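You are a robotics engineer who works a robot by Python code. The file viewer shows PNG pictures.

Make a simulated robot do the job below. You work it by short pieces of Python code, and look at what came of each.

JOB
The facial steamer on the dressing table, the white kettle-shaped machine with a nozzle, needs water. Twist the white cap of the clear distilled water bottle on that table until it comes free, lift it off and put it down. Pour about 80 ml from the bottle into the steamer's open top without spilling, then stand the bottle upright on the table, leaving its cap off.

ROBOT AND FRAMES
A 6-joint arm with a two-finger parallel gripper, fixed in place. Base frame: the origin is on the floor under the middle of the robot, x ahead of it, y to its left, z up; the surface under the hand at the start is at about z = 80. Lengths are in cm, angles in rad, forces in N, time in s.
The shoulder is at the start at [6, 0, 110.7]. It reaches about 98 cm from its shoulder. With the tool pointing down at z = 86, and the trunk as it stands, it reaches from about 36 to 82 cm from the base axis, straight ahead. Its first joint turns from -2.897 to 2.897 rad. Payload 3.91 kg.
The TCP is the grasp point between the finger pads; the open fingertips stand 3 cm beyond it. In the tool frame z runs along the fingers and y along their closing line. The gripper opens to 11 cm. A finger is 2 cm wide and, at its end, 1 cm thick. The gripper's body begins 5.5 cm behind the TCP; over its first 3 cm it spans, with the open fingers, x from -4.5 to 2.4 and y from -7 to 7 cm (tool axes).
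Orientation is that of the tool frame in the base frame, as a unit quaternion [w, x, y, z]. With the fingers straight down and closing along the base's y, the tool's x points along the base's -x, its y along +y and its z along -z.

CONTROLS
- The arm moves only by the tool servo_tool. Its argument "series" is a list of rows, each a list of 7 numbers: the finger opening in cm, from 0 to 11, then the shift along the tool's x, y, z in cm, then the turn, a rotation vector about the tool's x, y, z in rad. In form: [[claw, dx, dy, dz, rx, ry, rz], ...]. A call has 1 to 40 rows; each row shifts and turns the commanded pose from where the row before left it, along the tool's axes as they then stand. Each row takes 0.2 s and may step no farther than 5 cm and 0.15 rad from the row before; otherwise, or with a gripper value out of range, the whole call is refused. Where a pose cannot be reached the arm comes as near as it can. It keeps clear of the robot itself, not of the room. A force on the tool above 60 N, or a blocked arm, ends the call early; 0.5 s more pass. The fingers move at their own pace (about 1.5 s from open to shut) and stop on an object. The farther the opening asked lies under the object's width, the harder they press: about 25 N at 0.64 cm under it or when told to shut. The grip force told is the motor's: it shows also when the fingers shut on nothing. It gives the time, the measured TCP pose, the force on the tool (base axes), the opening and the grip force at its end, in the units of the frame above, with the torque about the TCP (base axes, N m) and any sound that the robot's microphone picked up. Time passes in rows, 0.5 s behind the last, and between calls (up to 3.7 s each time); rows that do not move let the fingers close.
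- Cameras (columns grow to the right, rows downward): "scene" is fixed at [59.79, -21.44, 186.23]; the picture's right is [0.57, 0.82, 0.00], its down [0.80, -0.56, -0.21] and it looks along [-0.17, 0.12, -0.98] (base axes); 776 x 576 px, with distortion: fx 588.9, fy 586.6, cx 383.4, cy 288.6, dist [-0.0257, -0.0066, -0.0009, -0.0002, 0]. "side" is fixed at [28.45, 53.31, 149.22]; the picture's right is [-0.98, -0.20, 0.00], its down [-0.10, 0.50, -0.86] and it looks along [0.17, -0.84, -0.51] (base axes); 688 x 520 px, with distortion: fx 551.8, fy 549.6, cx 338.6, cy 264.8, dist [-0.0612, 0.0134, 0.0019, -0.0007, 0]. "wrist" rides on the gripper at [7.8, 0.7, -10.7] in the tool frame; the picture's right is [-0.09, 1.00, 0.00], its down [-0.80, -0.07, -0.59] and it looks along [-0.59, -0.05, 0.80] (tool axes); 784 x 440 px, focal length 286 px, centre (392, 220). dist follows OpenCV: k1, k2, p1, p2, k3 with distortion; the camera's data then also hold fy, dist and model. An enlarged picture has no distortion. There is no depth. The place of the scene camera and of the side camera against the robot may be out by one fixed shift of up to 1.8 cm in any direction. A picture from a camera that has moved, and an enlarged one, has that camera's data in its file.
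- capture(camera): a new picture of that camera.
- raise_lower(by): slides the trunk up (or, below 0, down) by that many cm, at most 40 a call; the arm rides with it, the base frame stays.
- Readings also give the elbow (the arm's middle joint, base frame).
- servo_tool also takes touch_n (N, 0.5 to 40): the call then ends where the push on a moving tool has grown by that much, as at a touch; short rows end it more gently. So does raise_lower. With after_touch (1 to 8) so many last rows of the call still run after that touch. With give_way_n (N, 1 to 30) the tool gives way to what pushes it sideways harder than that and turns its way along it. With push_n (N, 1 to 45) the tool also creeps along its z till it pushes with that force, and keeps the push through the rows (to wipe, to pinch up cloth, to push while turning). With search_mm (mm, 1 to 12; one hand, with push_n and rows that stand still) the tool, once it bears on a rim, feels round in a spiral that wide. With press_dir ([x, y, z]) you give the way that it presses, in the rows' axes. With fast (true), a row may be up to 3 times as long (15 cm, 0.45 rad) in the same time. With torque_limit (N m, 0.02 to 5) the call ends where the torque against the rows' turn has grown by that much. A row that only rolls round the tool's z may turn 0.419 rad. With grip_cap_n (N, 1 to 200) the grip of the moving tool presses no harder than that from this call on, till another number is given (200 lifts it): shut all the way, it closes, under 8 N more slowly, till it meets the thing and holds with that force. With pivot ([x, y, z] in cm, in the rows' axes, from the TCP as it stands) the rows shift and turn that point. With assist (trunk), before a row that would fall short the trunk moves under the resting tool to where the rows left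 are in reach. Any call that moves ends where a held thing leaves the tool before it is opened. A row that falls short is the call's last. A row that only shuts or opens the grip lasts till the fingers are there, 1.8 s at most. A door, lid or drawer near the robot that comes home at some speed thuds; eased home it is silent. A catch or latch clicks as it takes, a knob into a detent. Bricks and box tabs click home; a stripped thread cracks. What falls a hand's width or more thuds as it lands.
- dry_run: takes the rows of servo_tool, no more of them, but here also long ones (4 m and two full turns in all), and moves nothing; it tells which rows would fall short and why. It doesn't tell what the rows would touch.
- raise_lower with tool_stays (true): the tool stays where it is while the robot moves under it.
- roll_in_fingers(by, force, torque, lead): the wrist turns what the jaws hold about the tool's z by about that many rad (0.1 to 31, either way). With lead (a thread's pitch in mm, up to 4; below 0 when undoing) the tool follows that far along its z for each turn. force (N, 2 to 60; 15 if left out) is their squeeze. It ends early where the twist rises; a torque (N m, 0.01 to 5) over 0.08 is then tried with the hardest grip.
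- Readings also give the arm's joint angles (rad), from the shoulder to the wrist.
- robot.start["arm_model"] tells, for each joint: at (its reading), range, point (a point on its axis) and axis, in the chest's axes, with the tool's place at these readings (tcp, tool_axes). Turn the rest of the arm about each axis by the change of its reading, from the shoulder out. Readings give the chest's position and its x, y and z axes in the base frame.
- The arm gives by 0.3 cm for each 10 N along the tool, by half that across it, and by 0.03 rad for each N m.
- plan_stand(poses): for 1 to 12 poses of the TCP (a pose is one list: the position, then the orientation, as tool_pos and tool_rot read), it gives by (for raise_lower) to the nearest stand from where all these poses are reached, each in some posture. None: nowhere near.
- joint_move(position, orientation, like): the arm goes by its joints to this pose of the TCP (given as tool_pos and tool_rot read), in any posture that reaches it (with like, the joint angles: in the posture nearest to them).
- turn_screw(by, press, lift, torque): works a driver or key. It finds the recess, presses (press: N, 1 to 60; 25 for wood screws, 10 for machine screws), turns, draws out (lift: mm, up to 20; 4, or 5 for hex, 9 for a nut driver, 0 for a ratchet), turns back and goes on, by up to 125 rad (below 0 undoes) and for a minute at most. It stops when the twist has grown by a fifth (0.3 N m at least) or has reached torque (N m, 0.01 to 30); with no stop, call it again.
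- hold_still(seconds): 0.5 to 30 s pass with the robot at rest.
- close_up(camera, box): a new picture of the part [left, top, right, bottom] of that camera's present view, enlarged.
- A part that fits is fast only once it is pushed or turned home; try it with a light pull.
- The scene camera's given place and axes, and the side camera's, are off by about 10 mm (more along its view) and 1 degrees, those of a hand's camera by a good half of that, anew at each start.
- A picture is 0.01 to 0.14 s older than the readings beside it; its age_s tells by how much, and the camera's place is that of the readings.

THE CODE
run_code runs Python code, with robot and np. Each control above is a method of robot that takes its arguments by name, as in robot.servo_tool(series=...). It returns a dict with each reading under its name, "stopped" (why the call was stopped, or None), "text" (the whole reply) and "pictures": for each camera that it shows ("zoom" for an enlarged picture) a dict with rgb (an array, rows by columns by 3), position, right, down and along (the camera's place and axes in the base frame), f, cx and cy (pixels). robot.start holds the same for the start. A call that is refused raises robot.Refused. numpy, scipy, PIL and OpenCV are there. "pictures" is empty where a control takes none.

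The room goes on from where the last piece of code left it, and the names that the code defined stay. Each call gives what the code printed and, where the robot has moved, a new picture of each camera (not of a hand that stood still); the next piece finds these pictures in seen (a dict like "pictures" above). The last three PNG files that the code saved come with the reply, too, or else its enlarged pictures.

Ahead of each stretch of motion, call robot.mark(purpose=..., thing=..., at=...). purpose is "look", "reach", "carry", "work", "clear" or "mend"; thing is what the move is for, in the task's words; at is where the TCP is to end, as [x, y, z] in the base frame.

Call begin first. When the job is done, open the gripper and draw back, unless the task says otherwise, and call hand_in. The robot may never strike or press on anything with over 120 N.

Request:
begin()

```text
The code runs in /workdir/runs/start0.
clock: 0.0
tool_pos: [49.1, 10.23, 125.32]
tool_rot: [0.0, 0.0, 1.0, 0.0]
wrist_force: [1.2, -0.2, -0.6]
torque: [-0.04, -0.02, 0.03]
opening: 11.0
gripper_force: 0.1
joint angles: [-0.23, 0.089, 0.0, 1.703, 0.0, 1.349, 0.23]
elbow: [13.01, 1.75, 150.38]
trunk travel left (down, up): [-53.2, 7.8]
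chest position: [-0.01, -0.05, 110.75]
chest axes: [[1.0, 0.0, -0.0001], [0.0, 1.0, 0.0], [0.0001, 0.0, 1.0]]
at 0 s; pictures: scene, wrist, side
```

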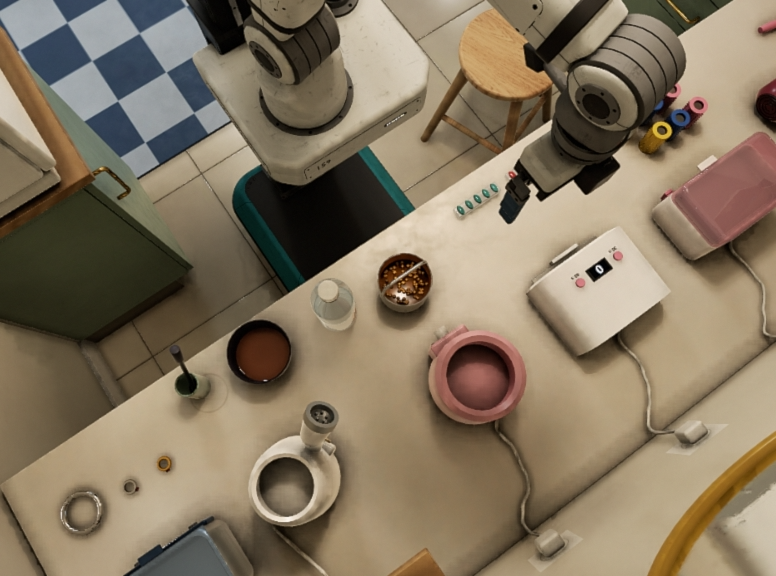

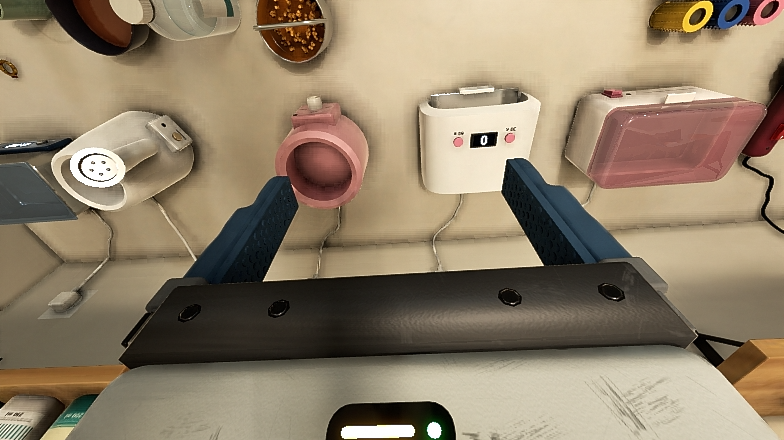

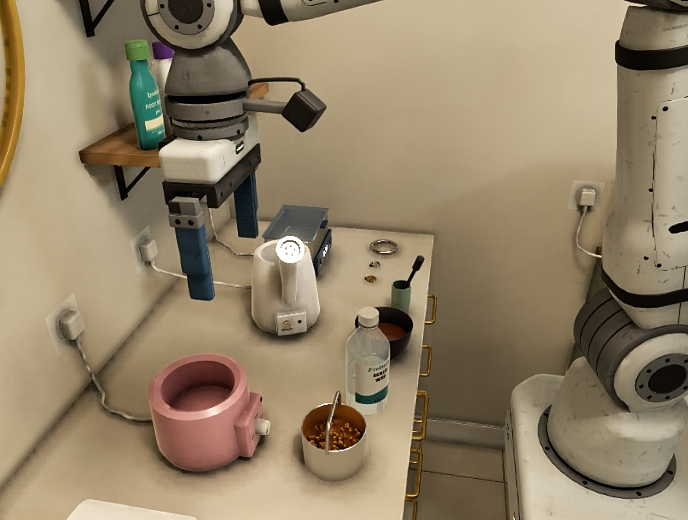

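```python
import json
print(robot.start.keys())
for k,v in robot.start.items():
    if k not in('pictures',):
        print(k, v)
for c,p in robot.start['pictures'].items():
    print(c,{k:v for k,v in p.items() if k!='rgb'})
a=robot.close_up(camera='side',box=[320,290,420,430])
b=robot.close_up(camera='scene',box=[290,260,380,350])
c=robot.close_up(camera='side',box=[230,220,340,350])
```

```text
dict_keys(['stopped', 'text', 'clock', 'tool_pos', 'tool_rot', 'wrist_force', 'torque', 'opening', 'gripper_force', 'joint angles', 'elbow', 'trunk travel left (down, up)', 'chest position', 'chest axes', 'pictures', 'arm_model'])
stopped None
text clock: 0.0
tool_pos: [49.1, 10.23, 125.32]
tool_rot: [0.0, 0.0, 1.0, 0.0]
wrist_force: [1.2, -0.2, -0.6]
torque: [-0.04, -0.02, 0.03]
opening: 11.0
gripper_force: 0.1
joint angles: [-0.23, 0.089, 0.0, 1.703, 0.0, 1.349, 0.23]
elbow: [13.01, 1.75, 150.38]
trunk travel left (down, up): [-53.2, 7.8]
chest position: [-0.01, -0.05, 110.75]
chest axes: [[1.0, 0.0, -0.0001], [0.0, 1.0, 0.0], [0.0001, 0.0, 1.0]]
clock 0.0
tool_pos [49.1, 10.23, 125.32]
tool_rot [0.0, 0.0, 1.0, 0.0]
wrist_force [1.2, -0.2, -0.6]
torque [-0.04, -0.02, 0.03]
opening 11.0
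gripper_force 0.1
joint angles [-0.23, 0.089, 0.0, 1.703, 0.0, 1.349, 0.23]
elbow [13.01, 1.75, 150.38]
trunk travel left (down, up) [-53.2, 7.8]
chest position [-0.01, -0.05, 110.75]
chest axes [[1.0, 0.0, -0.0001], [0.0, 1.0, 0.0], [0.0001, 0.0, 1.0]]
arm_model {'at': [-0.23126, 0.08919, 0.0, 1.70274, -0.00017, 1.34966, 0.23126], 'range': [[-2.86234, 2.86234], [-1.46608, 2.05949], [0.0, 0.0], [0.03491, 2.56563], [-2.86234, 2.86234], [-2.00713, 2.00713], [-3.00197, 3.00197]], 'point': [[5.99, 0.0, -15.98], [5.99, 0.0, 0.02], [7.03, 0.24, 11.97], [13.12, 1.67, 39.52], [25.17, 4.51, 40.61], [49.06, 10.14, 35.1], [49.07, 10.13, 28.1]], 'axis': [[0.0001, 0.0, -1.0], [-0.2291, 0.9734, 0.0], [0.0, 0.0, 0.0], [-0.2291, 0.9734, 0.0], [0.9497, 0.2236, -0.2193], [-0.2292, 0.9734, -0.0001], [0.0002, 0.0, -1.0]], 'slides': [False, False, False, False, False, False, False], 'tcp': [49.07, 10.13, 14.6], 'tool_axes': [[-1.0, 0.0, -0.0002], [0.0, 1.0, 0.0], [0.0002, 0.0, -1.0]]}
scene {'position': array([ 59.79, -21.44, 186.23]), 'right': array([0.5749, 0.8182, 0.    ]), 'down': array([ 0.7998, -0.562 , -0.211 ]), 'along': array([-0.1727,  0.1213, -0.9775]), 'f': 588.9, 'cx': 383.4, 'cy': 288.6, 'fy': 586.6, 'dist': array([-0.0257, -0.0066, -0.0009, -0.0002,  0.    ]), 'model': 'radial', 'age_s': 0.053}
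wrist {'position': array([ 41.25,  10.97, 135.9 ]), 'right': array([0.0886, 0.996 , 0.0015]), 'down': array([ 0.8019, -0.0723,  0.5931]), 'along': array([ 0.5909, -0.0514, -0.8051]), 'f': 286.3, 'cx': 392.0, 'cy': 220.0, 'age_s': 0.027}
side {'position': array([ 28.45,  53.31, 149.22]), 'right': array([-0.9802, -0.1982,  0.    ]), 'down': array([-0.1012,  0.5006, -0.8597]), 'along': array([ 0.1704, -0.8427, -0.5108]), 'f': 551.8, 'cx': 338.6, 'cy': 264.8, 'fy': 549.6, 'dist': array([-0.0612,  0.0134,  0.0019, -0.0007,  0.    ]), 'model': 'radial', 'age_s': 0.105}
at 0 s; pictures: 002_zoom.png, 003_zoom.png, 004_zoom.png
```

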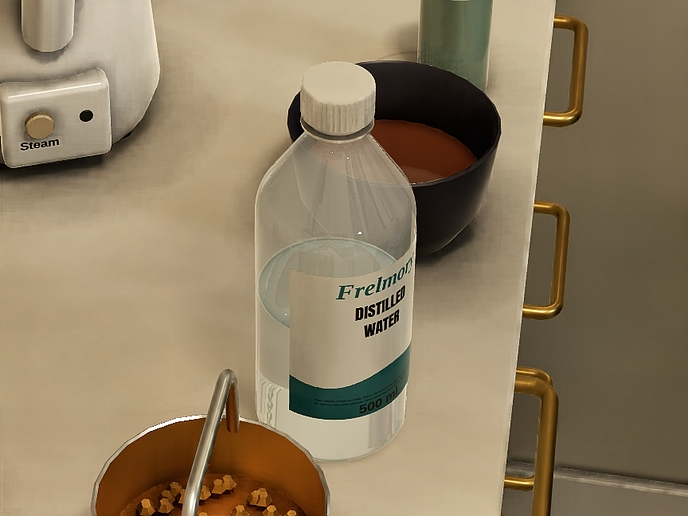

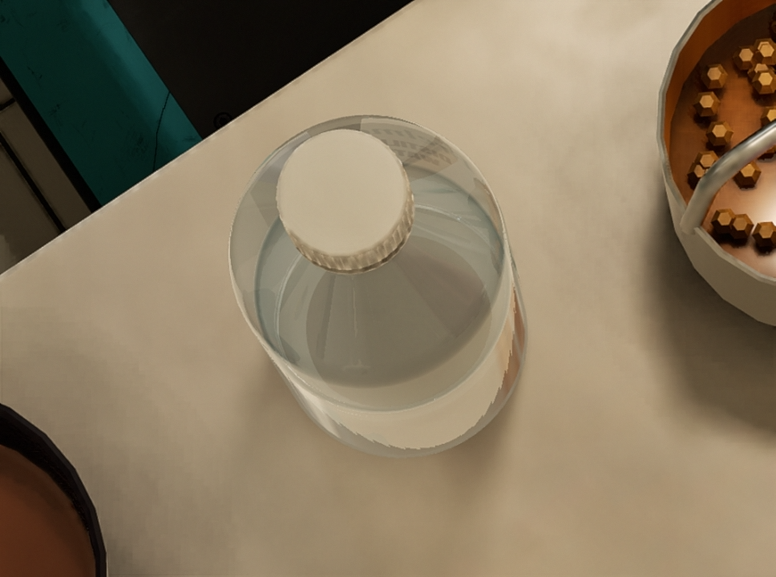

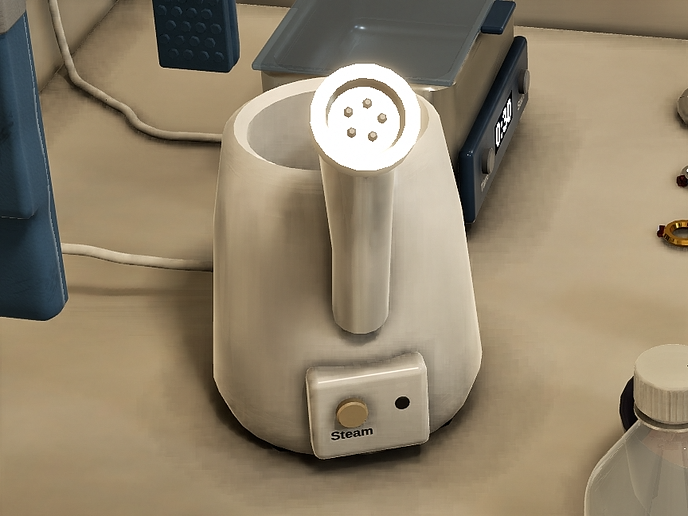

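```python
import cv2
from PIL import Image
from scipy.spatial.transform import Rotation as Rot
from scipy.optimize import least_squares
P0=robot.start['pictures']
Zs_b=a['pictures']['zoom']; Zc_b=b['pictures']['zoom']; Zs_s=c['pictures']['zoom']
for z in (Zs_b,Zc_b,Zs_s): print({k:v for k,v in z.items() if k!='rgb'}, z['rgb'].shape)
def Kmat(p): return np.array([[p['f'],0,p['cx']],[0,p.get('fy',p['f']),p['cy']],[0,0,1.]])
def Rm(p): return np.array([p['right'],p['down'],p['along']])
def ray(p,u,v):
    d=np.array(p.get('dist',np.zeros(5)),float)
    n=cv2.undistortPoints(np.array([[[u,v]]],float),Kmat(p),d)[0,0]
    r=Rm(p).T@np.array([n[0],n[1],1.]); return r/np.linalg.norm(r)
def proj(p,X):
    X=np.atleast_2d(np.array(X,float))
    Y=(X-p['position'])@Rm(p).T
    d=np.array(p.get('dist',np.zeros(5)),float)
    o,_=cv2.projectPoints(Y,np.zeros(3),np.zeros(3),Kmat(p),d)
    return o[:,0,:]
def onz(p,u,v,z):
    r=ray(p,u,v); t=(z-p['position'][2])/r[2]; return p['position']+t*r
def tri(obs):
    A=np.zeros((3,3));B=np.zeros(3)
    for p,u,v in obs:
        r=ray(p,u,v);M=np.eye(3)-np.outer(r,r);A+=M;B+=M@p['position']
    X=np.linalg.solve(A,B)
    return X,[round(float(np.linalg.norm(np.cross(X-p['position'],ray(p,u,v)))),2) for p,u,v in obs]
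print('cap top',tri([(Zs_b,338,80),(Zc_b,341,192)]))
d=robot.close_up(camera='scene',box=[230,390,360,540]); Zc_s=d['pictures']['zoom']
e=robot.close_up(camera='wrist',box=[30,90,220,230]); Zw_s=e['pictures']['zoom']
f=robot.close_up(camera='wrist',box=[90,0,250,90]); Zw_b=f['pictures']['zoom']
```

```text
{'position': array([ 28.45,  53.31, 149.22]), 'right': array([-0.9802, -0.1982,  0.    ]), 'down': array([-0.1012,  0.5006, -0.8597]), 'along': array([ 0.1704, -0.8427, -0.5108]), 'f': 2013.6, 'cx': 228.4, 'cy': -92.5, 'age_s': 0.105} (516, 688, 3)
{'position': array([ 59.79, -21.44, 186.23]), 'right': array([0.5749, 0.8182, 0.    ]), 'down': array([ 0.7998, -0.562 , -0.211 ]), 'along': array([-0.1727,  0.1213, -0.9775]), 'f': 3756.9, 'cx': 697.0, 'cy': 183.2, 'age_s': 0.053} (577, 776, 3)
{'position': array([ 28.45,  53.31, 149.22]), 'right': array([-0.9802, -0.1982,  0.    ]), 'down': array([-0.1012,  0.5006, -0.8597]), 'along': array([ 0.1704, -0.8427, -0.5108]), 'f': 2175.3, 'cx': 555.9, 'cy': 177.9, 'age_s': 0.105} (516, 688, 3)
cap top (array([ 38.66759145, -17.78833263,  97.66502098]), [0.73, 0.73])
at 0 s; pictures: 005_zoom.png, 006_zoom.png, 007_zoom.png
```

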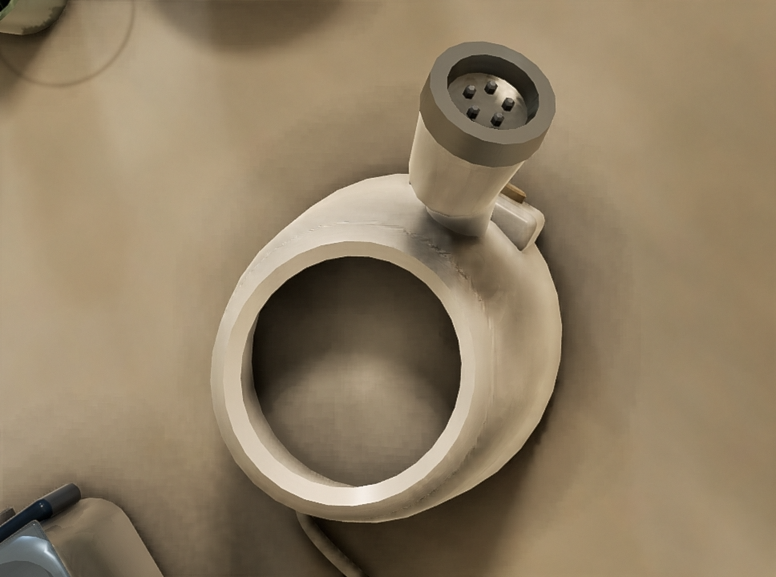

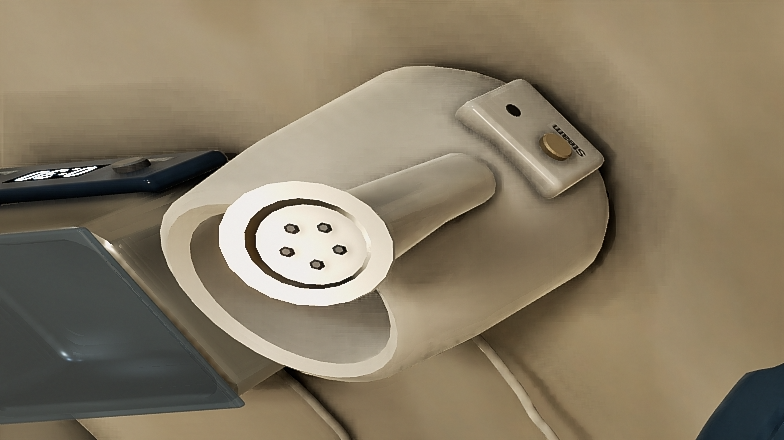

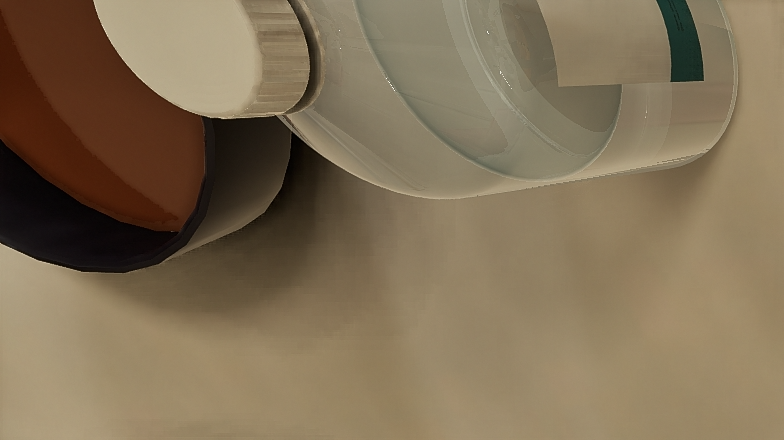

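```python
Zs_g=robot.close_up(camera='side',box=[130,150,290,310])['pictures']['zoom']
Zc_g=robot.close_up(camera='scene',box=[480,130,600,230])['pictures']['zoom']
tp=np.array(robot.start['tool_pos'])
def show(p,pts,name,col=(255,0,0),r=2):
    im=np.ascontiguousarray(p['rgb']).copy()
    for u,v in proj(p,pts):
        if abs(u)<5000 and abs(v)<5000: cv2.circle(im,(int(round(u)),int(round(v))),r,col,-1)
    Image.fromarray(im).save(name)
pts=[tp+[sx,sy*w,-3] for sx in(-1,1) for sy in(-1,1) for w in (5.5,6.5)]
show(Zs_g,pts,'g1.png');show(Zc_g,pts,'g2.png');show(P0['wrist'],pts,'g3.png')
```

```text
at 0 s; pictures: g1.png, g2.png, g3.png
```

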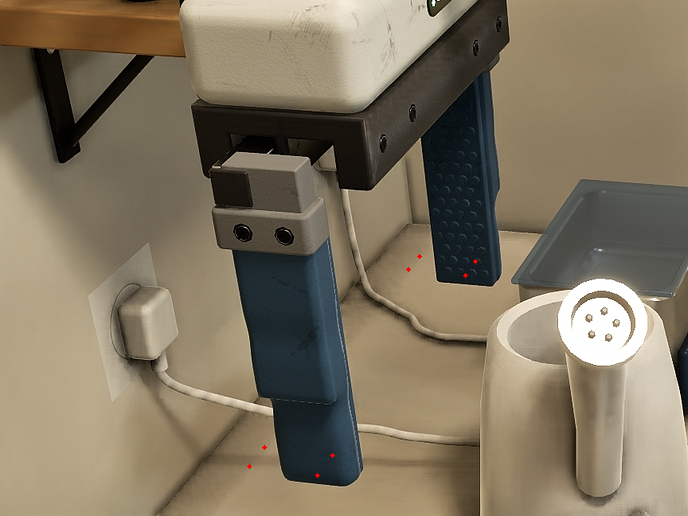

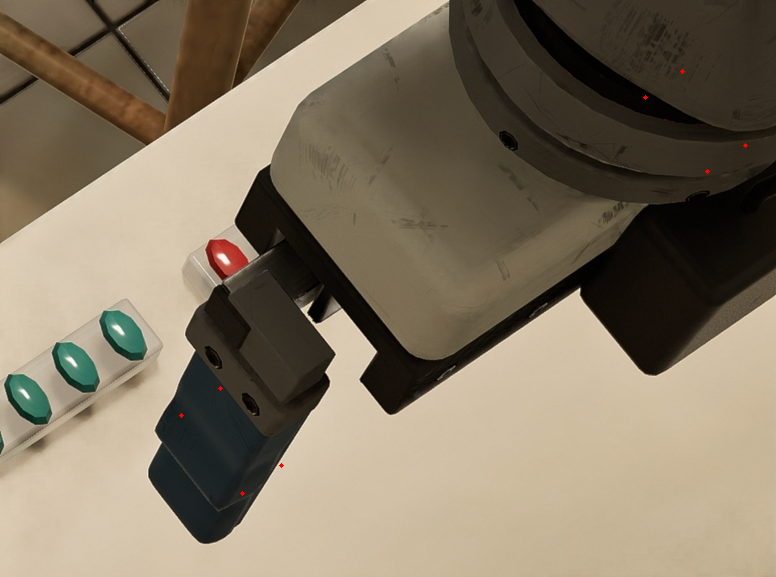

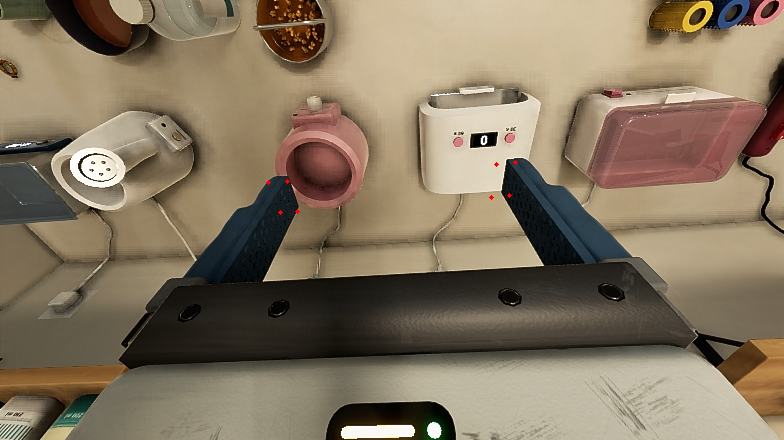

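```python
Zw_n=robot.close_up(camera='wrist',box=[400,70,580,210])['pictures']['zoom']
Zc_n=robot.close_up(camera='scene',box=[520,220,680,360])['pictures']['zoom']
Zw_w=robot.close_up(camera='wrist',box=[230,80,400,220])['pictures']['zoom']
```

```text
at 0 s; pictures: 010_zoom.png, 011_zoom.png, 012_zoom.png
```

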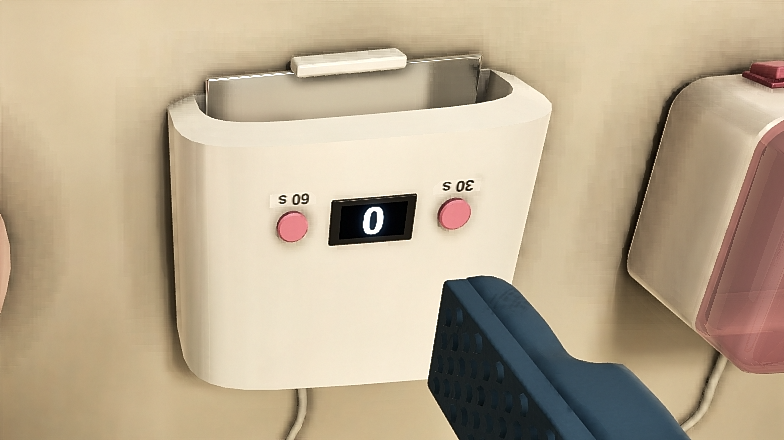

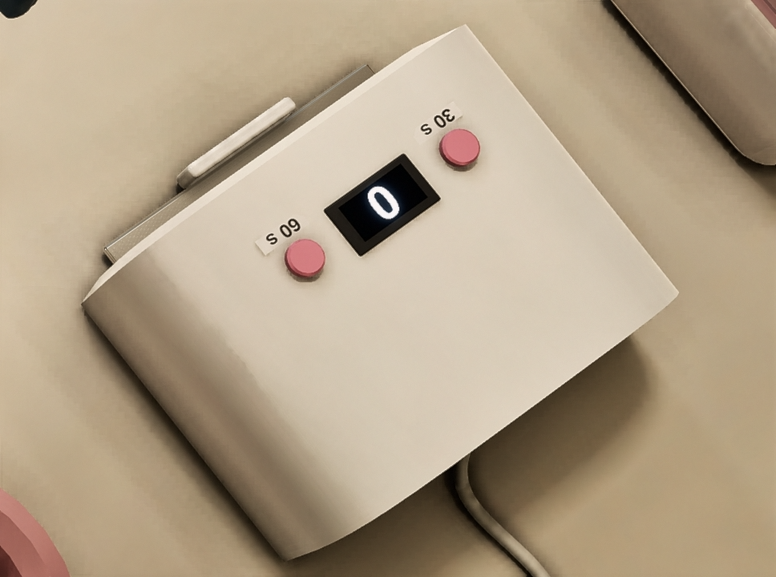

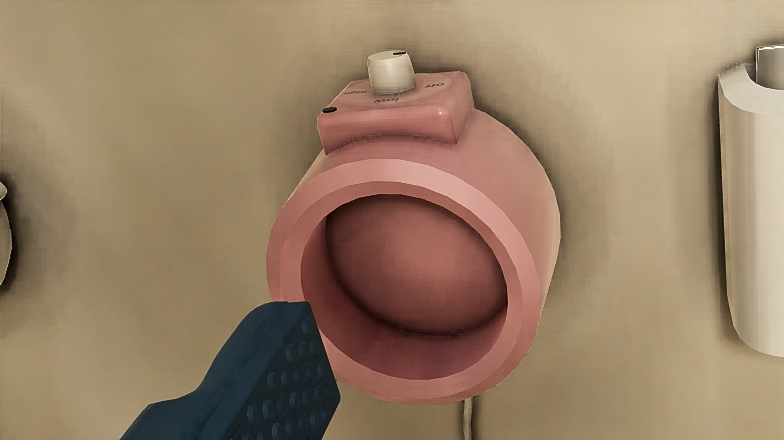

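```python
Zs_r=robot.close_up(camera='side',box=[345,225,445,300])['pictures']['zoom']
Zc_r=robot.close_up(camera='scene',box=[0,330,230,545])['pictures']['zoom']
Zs_w=robot.close_up(camera='side',box=[220,370,380,490])['pictures']['zoom']
```

```text
at 0 s; pictures: 013_zoom.png, 014_zoom.png, 015_zoom.png
```

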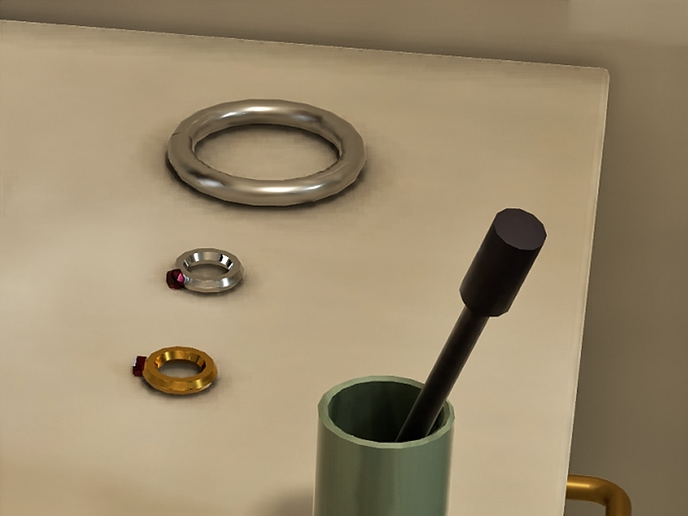

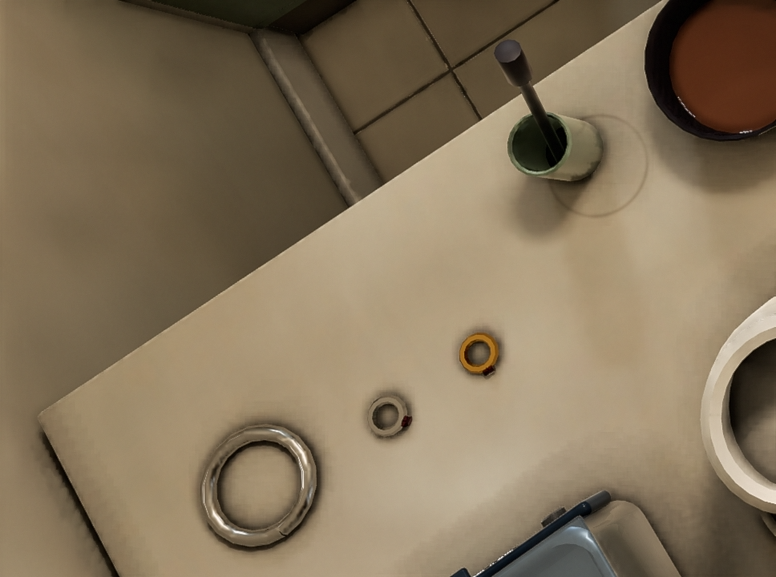

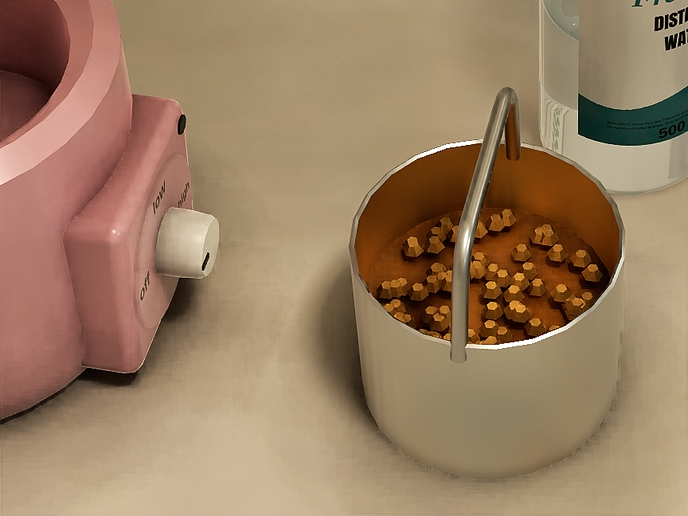

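```python
Zc_w=robot.close_up(camera='scene',box=[365,245,505,365])['pictures']['zoom']
Zc_ro=robot.close_up(camera='scene',box=[620,70,760,180])['pictures']['zoom']
Zw_ro=robot.close_up(camera='wrist',box=[590,0,784,115])['pictures']['zoom']
```

```text
at 0 s; pictures: 016_zoom.png, 017_zoom.png, 018_zoom.png
```

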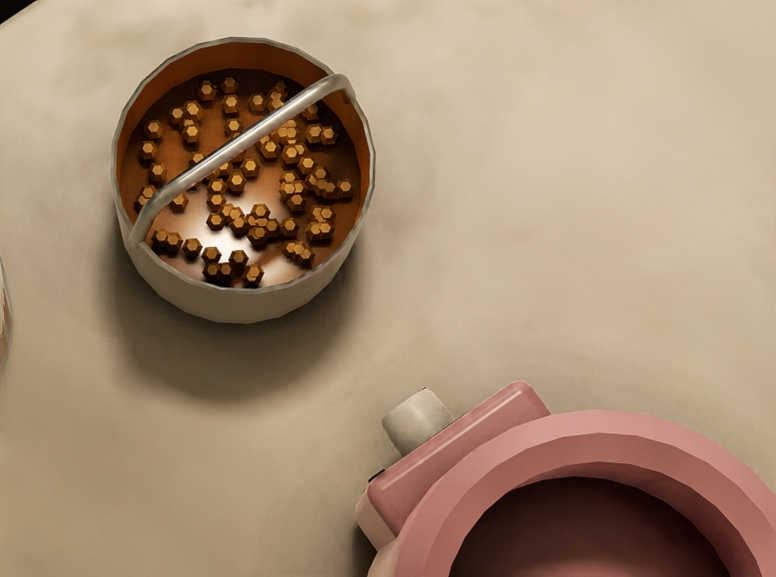

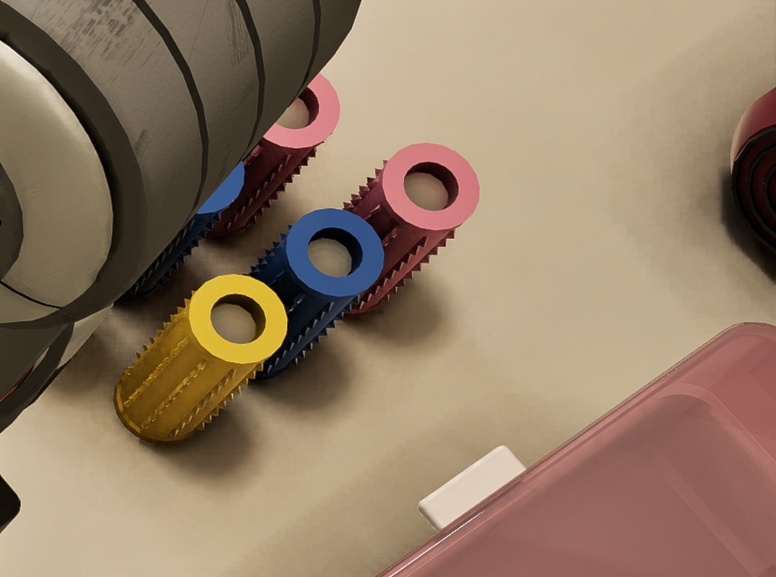

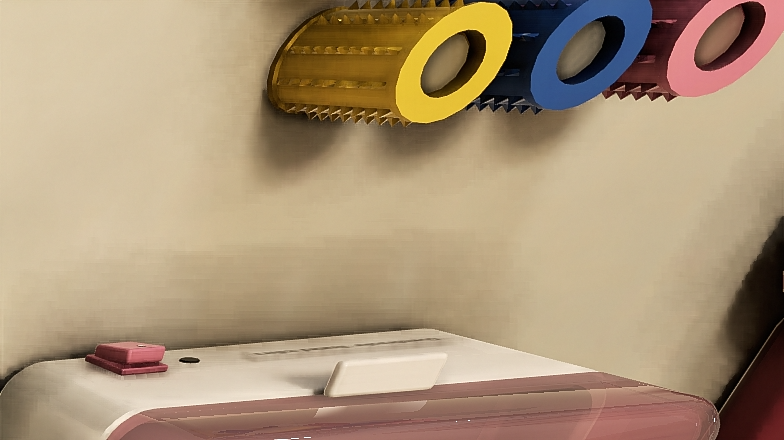

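```python
def q2R(q): return Rot.from_quat([q[1],q[2],q[3],q[0]]).as_matrix()
def R2q(R):
    q=Rot.from_matrix(R).as_quat(); return [q[3],q[0],q[1],q[2]]
def which(p):
    if np.allclose(p['position'],P0['scene']['position'],atol=.02): return 0
    if np.allclose(p['position'],P0['side']['position'],atol=.02): return 1
    return 2
CAL=np.zeros((3,6))
def cor(p,cal=None):
    cal=CAL if cal is None else cal
    k=cal[which(p)]; R=Rm(p)
    q=dict(p); q['position']=p['position']+R.T@k[:3]
    R2=Rot.from_rotvec(k[3:]).as_matrix()@R
    q['right'],q['down'],q['along']=R2
    return q
W0=P0['wrist']
free={
'pins':[(Zc_s,488,103),(Zs_s,365.5,120.5),(Zw_s,312,245)],
'btn':[(Zs_s,351,414),(Zw_s,556,147)],
'led':[(Zs_s,402,402),(Zw_s,513,110)],
'b60':[(Zw_n,292.5,226),(Zc_n,305.5,257.5)],
'b30':[(Zw_n,455,213),(Zc_n,460.5,146)],
'ringB':[(Zs_r,266,150),(Zc_r,259,485)],
'ringS':[(Zs_r,208,269),(Zc_r,387,415)],
'ringG':[(Zs_r,180,369),(Zc_r,479,353)],
'brush':[(Zs_r,520,229),(Zc_r,508,51)],
'cup':[(Zs_r,386,411),(Zc_r,537,144)],
'corner':[(Zs_r,608,68),(Zc_r,38,418)],
'rY':[(Zc_ro,238.5,319),(Zw_ro,454,63)],
'rB':[(Zc_ro,334.5,252),(Zw_ro,591,49)],
'rP':[(Zc_ro,431,186),(Zw_ro,730,36)],
'wled':[(Zs_w,182,124),(Zw_w,329,110),(Zc_w,377,475)],
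'cap':[(Zs_b,338,80),(Zc_b,341,192)],
's1':[(Zs_g,383,143),(W0,612,292)],
's2':[(Zs_g,412,113),(W0,510,297)],
's3':[(Zs_g,476,47),(W0,279,308)],
's4':[(Zs_g,499,25),(W0,190,313)],
}
known=[(Zs_g,437,281,tp+[1,-5.5,-3]),(Zs_g,494,286,tp+[-1,-5.5,-3]),(Zs_g,283,479,tp+[1,6.5,-3]),(Zs_g,349,488,tp+[-1,6.5,-3]),
(Zw_n,444,281,tp+[-1,5.5,-3]),(Zw_n,428,384,tp+[1,5.5,-3]),(Zw_w,308,301,tp+[-1,-5.5,-3]),(Zw_w,340,400,tp+[1,-5.5,-3]),
(Zc_g,146,474,tp+[-1,-6.5,-3]),(Zc_g,204,548,tp+[1,-6.5,-3])]
def angres(p,u,v,X):
    Y=Rm(p)@(X-p['position']); r=Rm(p)@ray(p,u,v)
    return (Y[:2]/Y[2]-r[:2]/r[2])*Y[2]*r[2]   # approx cm
def bundle(free,known,extra=None):
    names=list(free)
    X0=np.array([tri(free[n])[0] for n in names])
    def res(x):
        cal=x[:18].reshape(3,6);X=x[18:].reshape(-1,3);r=[]
        D=dict(zip(names,X))
        for n in names:
            for p,u,v in free[n]: r+=list(angres(cor(p,cal),u,v,D[n])/0.06)
        for p,u,v,Xk in known: r+=list(angres(cor(p,cal),u,v,Xk)/0.1)
        r+=list(cal[0,:3]/1.2)+list(cal[1,:3]/1.2)+list(cal[2,:3]/0.45)
        r+=list(cal[0,3:]/0.014)+list(cal[1,3:]/0.014)+list(cal[2,3:]/0.008)
        r+=[(D['rY'][2]-D['rP'][2])/.05,(D['b60'][2]-D['b30'][2])/.05,(D['ringS'][2]-D['ringG'][2])/.05]
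        r+=[((D['s1'][1]+D['s4'][1])/2-tp[1])/.05,((D['s2'][1]+D['s3'][1])/2-tp[1])/.05,(D['s1'][0]-D['s4'][0])/.05,(D['s1'][2]-D['s4'][2])/.05]
        if extra: r+=extra(D,cal)
        return np.array(r)
    s=least_squares(res,np.r_[np.zeros(18),X0.ravel()],loss='soft_l1')
    cov=np.linalg.inv(s.jac.T@s.jac); sd=np.sqrt(np.diag(cov))[18:].reshape(-1,3)
    return s.x[:18].reshape(3,6),dict(zip(names,s.x[18:].reshape(-1,3))),dict(zip(names,sd)),s
np.set_printoptions(precision=3,suppress=True,linewidth=150)
CAL,D,SD,s=bundle(free,known)
print(CAL,s.cost)
for n in D: print(n,D[n],SD[n],tri([(cor(p),u,v) for p,u,v in free[n]])[1])
for p,u,v,Xk in known: print(angres(cor(p),u,v,Xk))
```

```text
[[ 0.618 -0.24  -0.677 -0.011  0.     0.005]
 [-0.783  0.054  0.457 -0.006  0.004 -0.01 ]
 [-0.256  0.157  0.589  0.001  0.002  0.004]] 5.973696674943815
pins [ 54.597 -27.625 102.631] [0.246 0.343 0.325] [0.0, 0.02, 0.02]
btn [ 57.184 -30.52   84.129] [0.377 0.575 0.655] [0.01, 0.01]
led [ 54.829 -31.59   84.41 ] [0.367 0.601 0.664] [0.02, 0.02]
b60 [60.272 19.906 89.853] [0.246 0.207 0.355] [0.01, 0.01]
b30 [60.267 28.29  89.856] [0.255 0.262 0.355] [0.01, 0.01]
ringB [ 43.259 -72.303  80.557] [0.478 1.002 0.821] [0.02, 0.02]
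ringS [ 44.199 -63.387  80.364] [0.446 0.854 0.742] [0.03, 0.03]
ringG [ 44.218 -56.442  80.363] [0.418 0.769 0.737] [0.01, 0.01]
brush [ 32.499 -41.25   95.633] [0.3   0.549 0.488] [0.0, 0.0]
cup [ 36.19  -44.674  86.953] [0.343 0.609 0.59 ] [0.05, 0.05]
corner [ 30.975 -82.67   79.883] [0.512 1.203 0.914] [0.07, 0.07]
rY [46.223 52.419 86.995] [0.315 0.624 0.709] [0.01, 0.01]
rB [46.205 57.045 87.022] [0.331 0.733 0.788] [0.01, 0.01]
rP [46.224 61.75  86.995] [0.348 0.736 0.709] [0.0, 0.0]
wled [54.269 -6.54  87.528] [0.256 0.217 0.397] [0.04, 0.03, 0.01]
cap [ 39.06  -16.54   99.214] [0.199 0.274 0.325] [0.0, 0.0]
s1 [ 46.769  14.768 131.636] [0.098 0.091 0.102] [0.0, 0.0]
s2 [ 46.788  12.714 131.628] [0.103 0.076 0.106] [0.01, 0.01]
s3 [ 46.747   7.745 131.65 ] [0.127 0.092 0.124] [0.02, 0.02]
s4 [ 46.765   5.696 131.626] [0.103 0.101 0.105] [0.0, 0.0]
[-0.036 -0.023]
[-0.012 -0.024]
[-0.042  0.029]
[ 0.035 -0.011]
[-0.02  -0.059]
[-0.046  0.034]
[ 0.006 -0.029]
[0.041 0.004]
[-0.022 -0.034]
[0.018 0.023]
at 0 s; pictures: none, as the robot has not moved
```

```python
def circ(c,r,z,n=90): 
    t=np.linspace(0,2*np.pi,n); return np.c_[c[0]+r*np.cos(t),c[1]+r*np.sin(t),np.full(n,z)]
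def showl(p,curves,name,scale=1,col=(255,0,0)):
    im=np.ascontiguousarray(p['rgb']).copy()
    if scale!=1: im=cv2.resize(im,None,fx=scale,fy=scale,interpolation=cv2.INTER_CUBIC)
    for cu in curves:
        for u,v in proj(cor(p),cu):
            if abs(u)<5000 and abs(v)<5000: cv2.circle(im,(int(round((u+.5)*scale-.5)),int(round((v+.5)*scale-.5))),1,col,-1)
    Image.fromarray(im).save(name)
def fitcirc(obs,x0):
    def res(x):
        return [np.linalg.norm(onz(cor(p),u,v,x[2])[:2]-x[:2])-x[3] for p,u,v in obs]
    s=least_squares(res,x0); return s.x,np.round(s.fun,2)
# steamer inner rim
obs=[(Zc_s,355,256),(Zc_s,461,360),(Zc_s,350,487),(Zc_s,241,375),(Zc_s,280,286),(Zc_s,430,290),(Zc_s,430,452),(Zc_s,275,456),
     (Zs_s,247,128),(Zs_s,305,168),(Zs_s,270,160),(Zs_s,300,94),(Zs_s,262,106),
     (Zw_s,191,240),(Zw_s,345,363),(Zw_s,390,330),(Zw_s,240,321),(Zw_s,290,351)]
print(fitcirc(obs,[58,-37,96,4]))
obs=[(Zc_b,341,128),(Zc_b,277,192),(Zc_b,405,192),(Zc_b,341,256),(Zs_b,302,80),(Zs_b,375,82),(Zs_b,338,61),(Zw_b,150,93),(Zw_b,225,118),(Zw_b,262,60),(Zw_b,95,5)]
print(fitcirc(obs,[39,-16,99,1.5]))
B=np.array([39.06,-16.54])
cur=[circ(B,1.52,99.2),circ(B,1.52,97.5),circ(B,3.4,80),circ(B,3.4,93),circ(B,3.3,88.5)]
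showl(Zs_b,cur,'b1.png',2);showl(Zc_b,cur,'b2.png',1.5);showl(Zw_b,cur,'b3.png',1.5)
```

```text
(array([ 59.615, -38.082,  96.043,   4.236]), array([ 0.04, -0.  ,  0.03,  0.07,  0.07, -0.04,  0.08,  0.01,  0.06, -0.13, -0.02, -0.09,  0.25,  0.01, -0.05,  0.02, -0.19, -0.11]))
(array([ 39.061, -16.503,  99.088,   1.575]), array([ 0.01,  0.  , -0.09, -0.02, -0.04,  0.01,  0.06,  0.05,  0.03,  0.07, -0.09]))
at 0 s; pictures: b1.png, b2.png, b3.png
```

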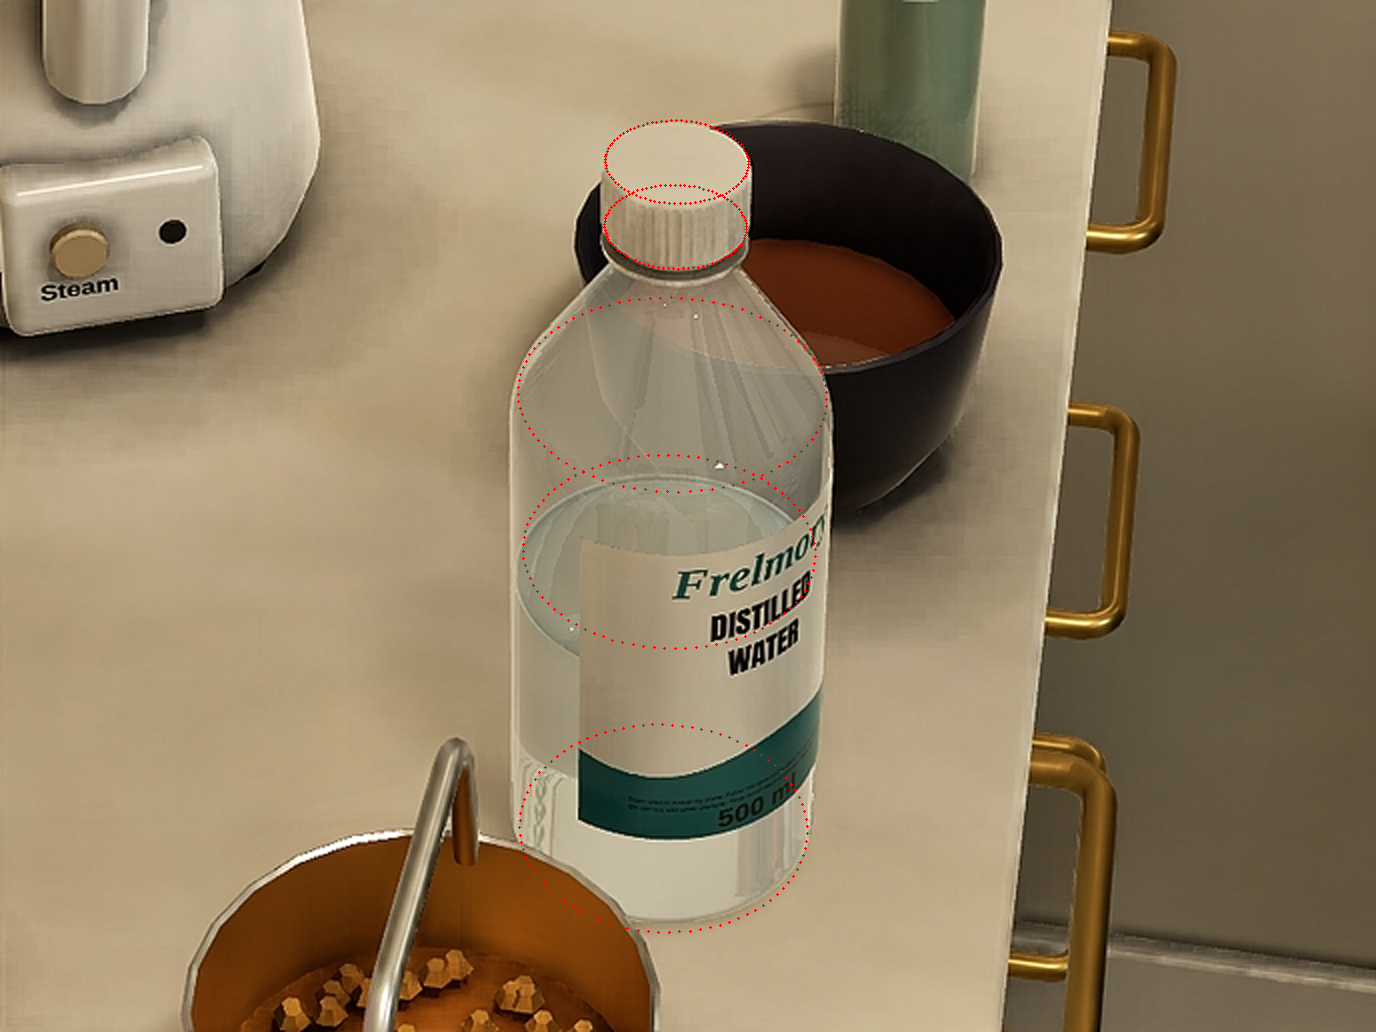

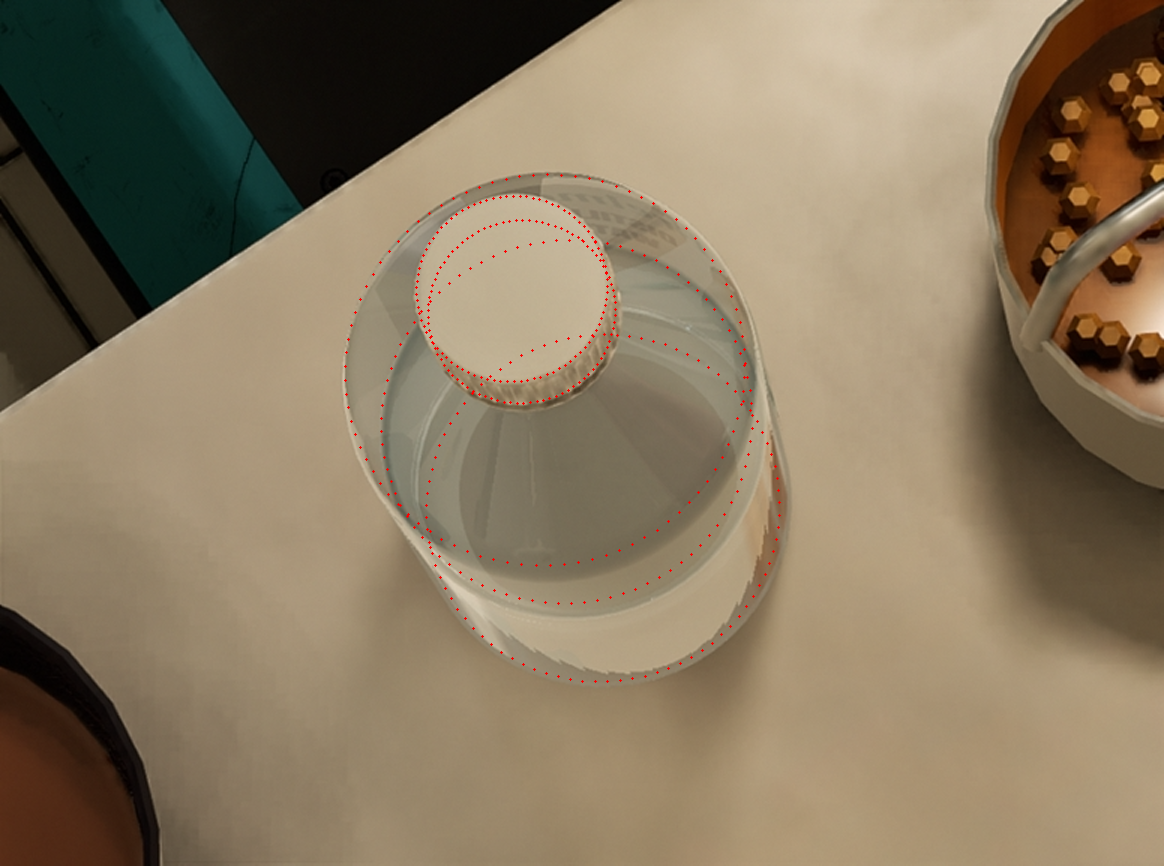

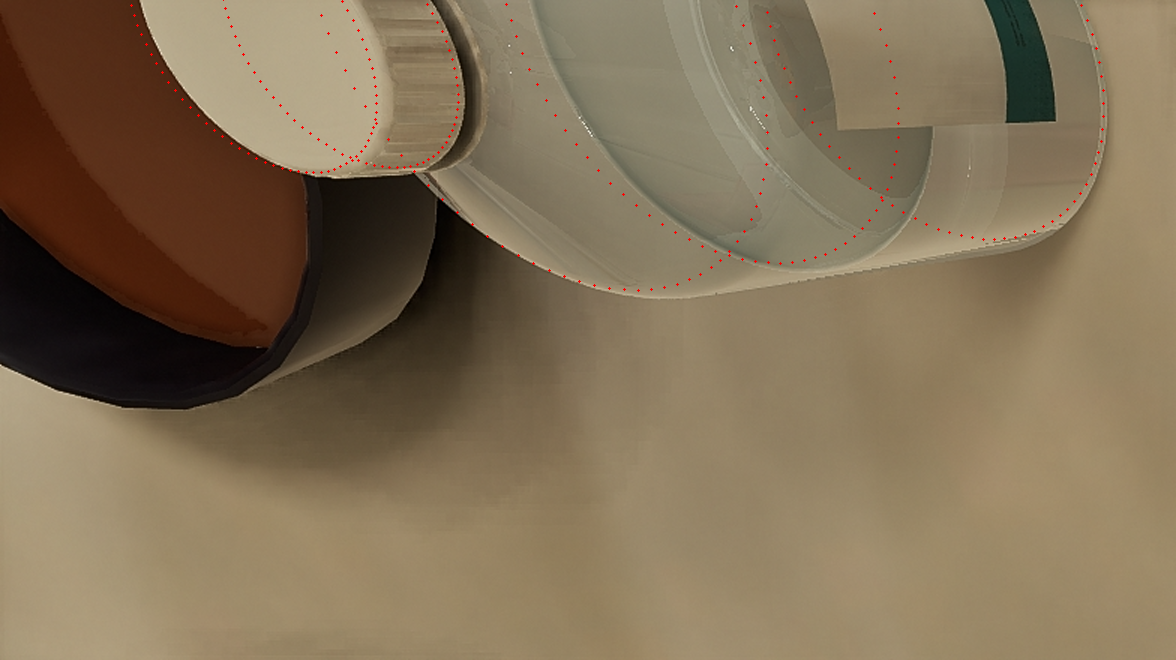

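```python
Zs_b1=robot.close_up(camera='side',box=[325,302,415,378])['pictures']['zoom']
Zs_b2=robot.close_up(camera='side',box=[325,345,415,421])['pictures']['zoom']
for z,n in((Zs_b1,'b1.png'),(Zs_b2,'b2.png')):
    Image.fromarray(cv2.resize(z['rgb'],None,fx=2,fy=2,interpolation=cv2.INTER_CUBIC)).save(n)
Image.fromarray(cv2.resize(Zc_b['rgb'][90:490,200:560],None,fx=3,fy=3,interpolation=cv2.INTER_CUBIC)).save('b3.png')
```

```text
at 0 s; pictures: b1.png, b2.png, b3.png
```

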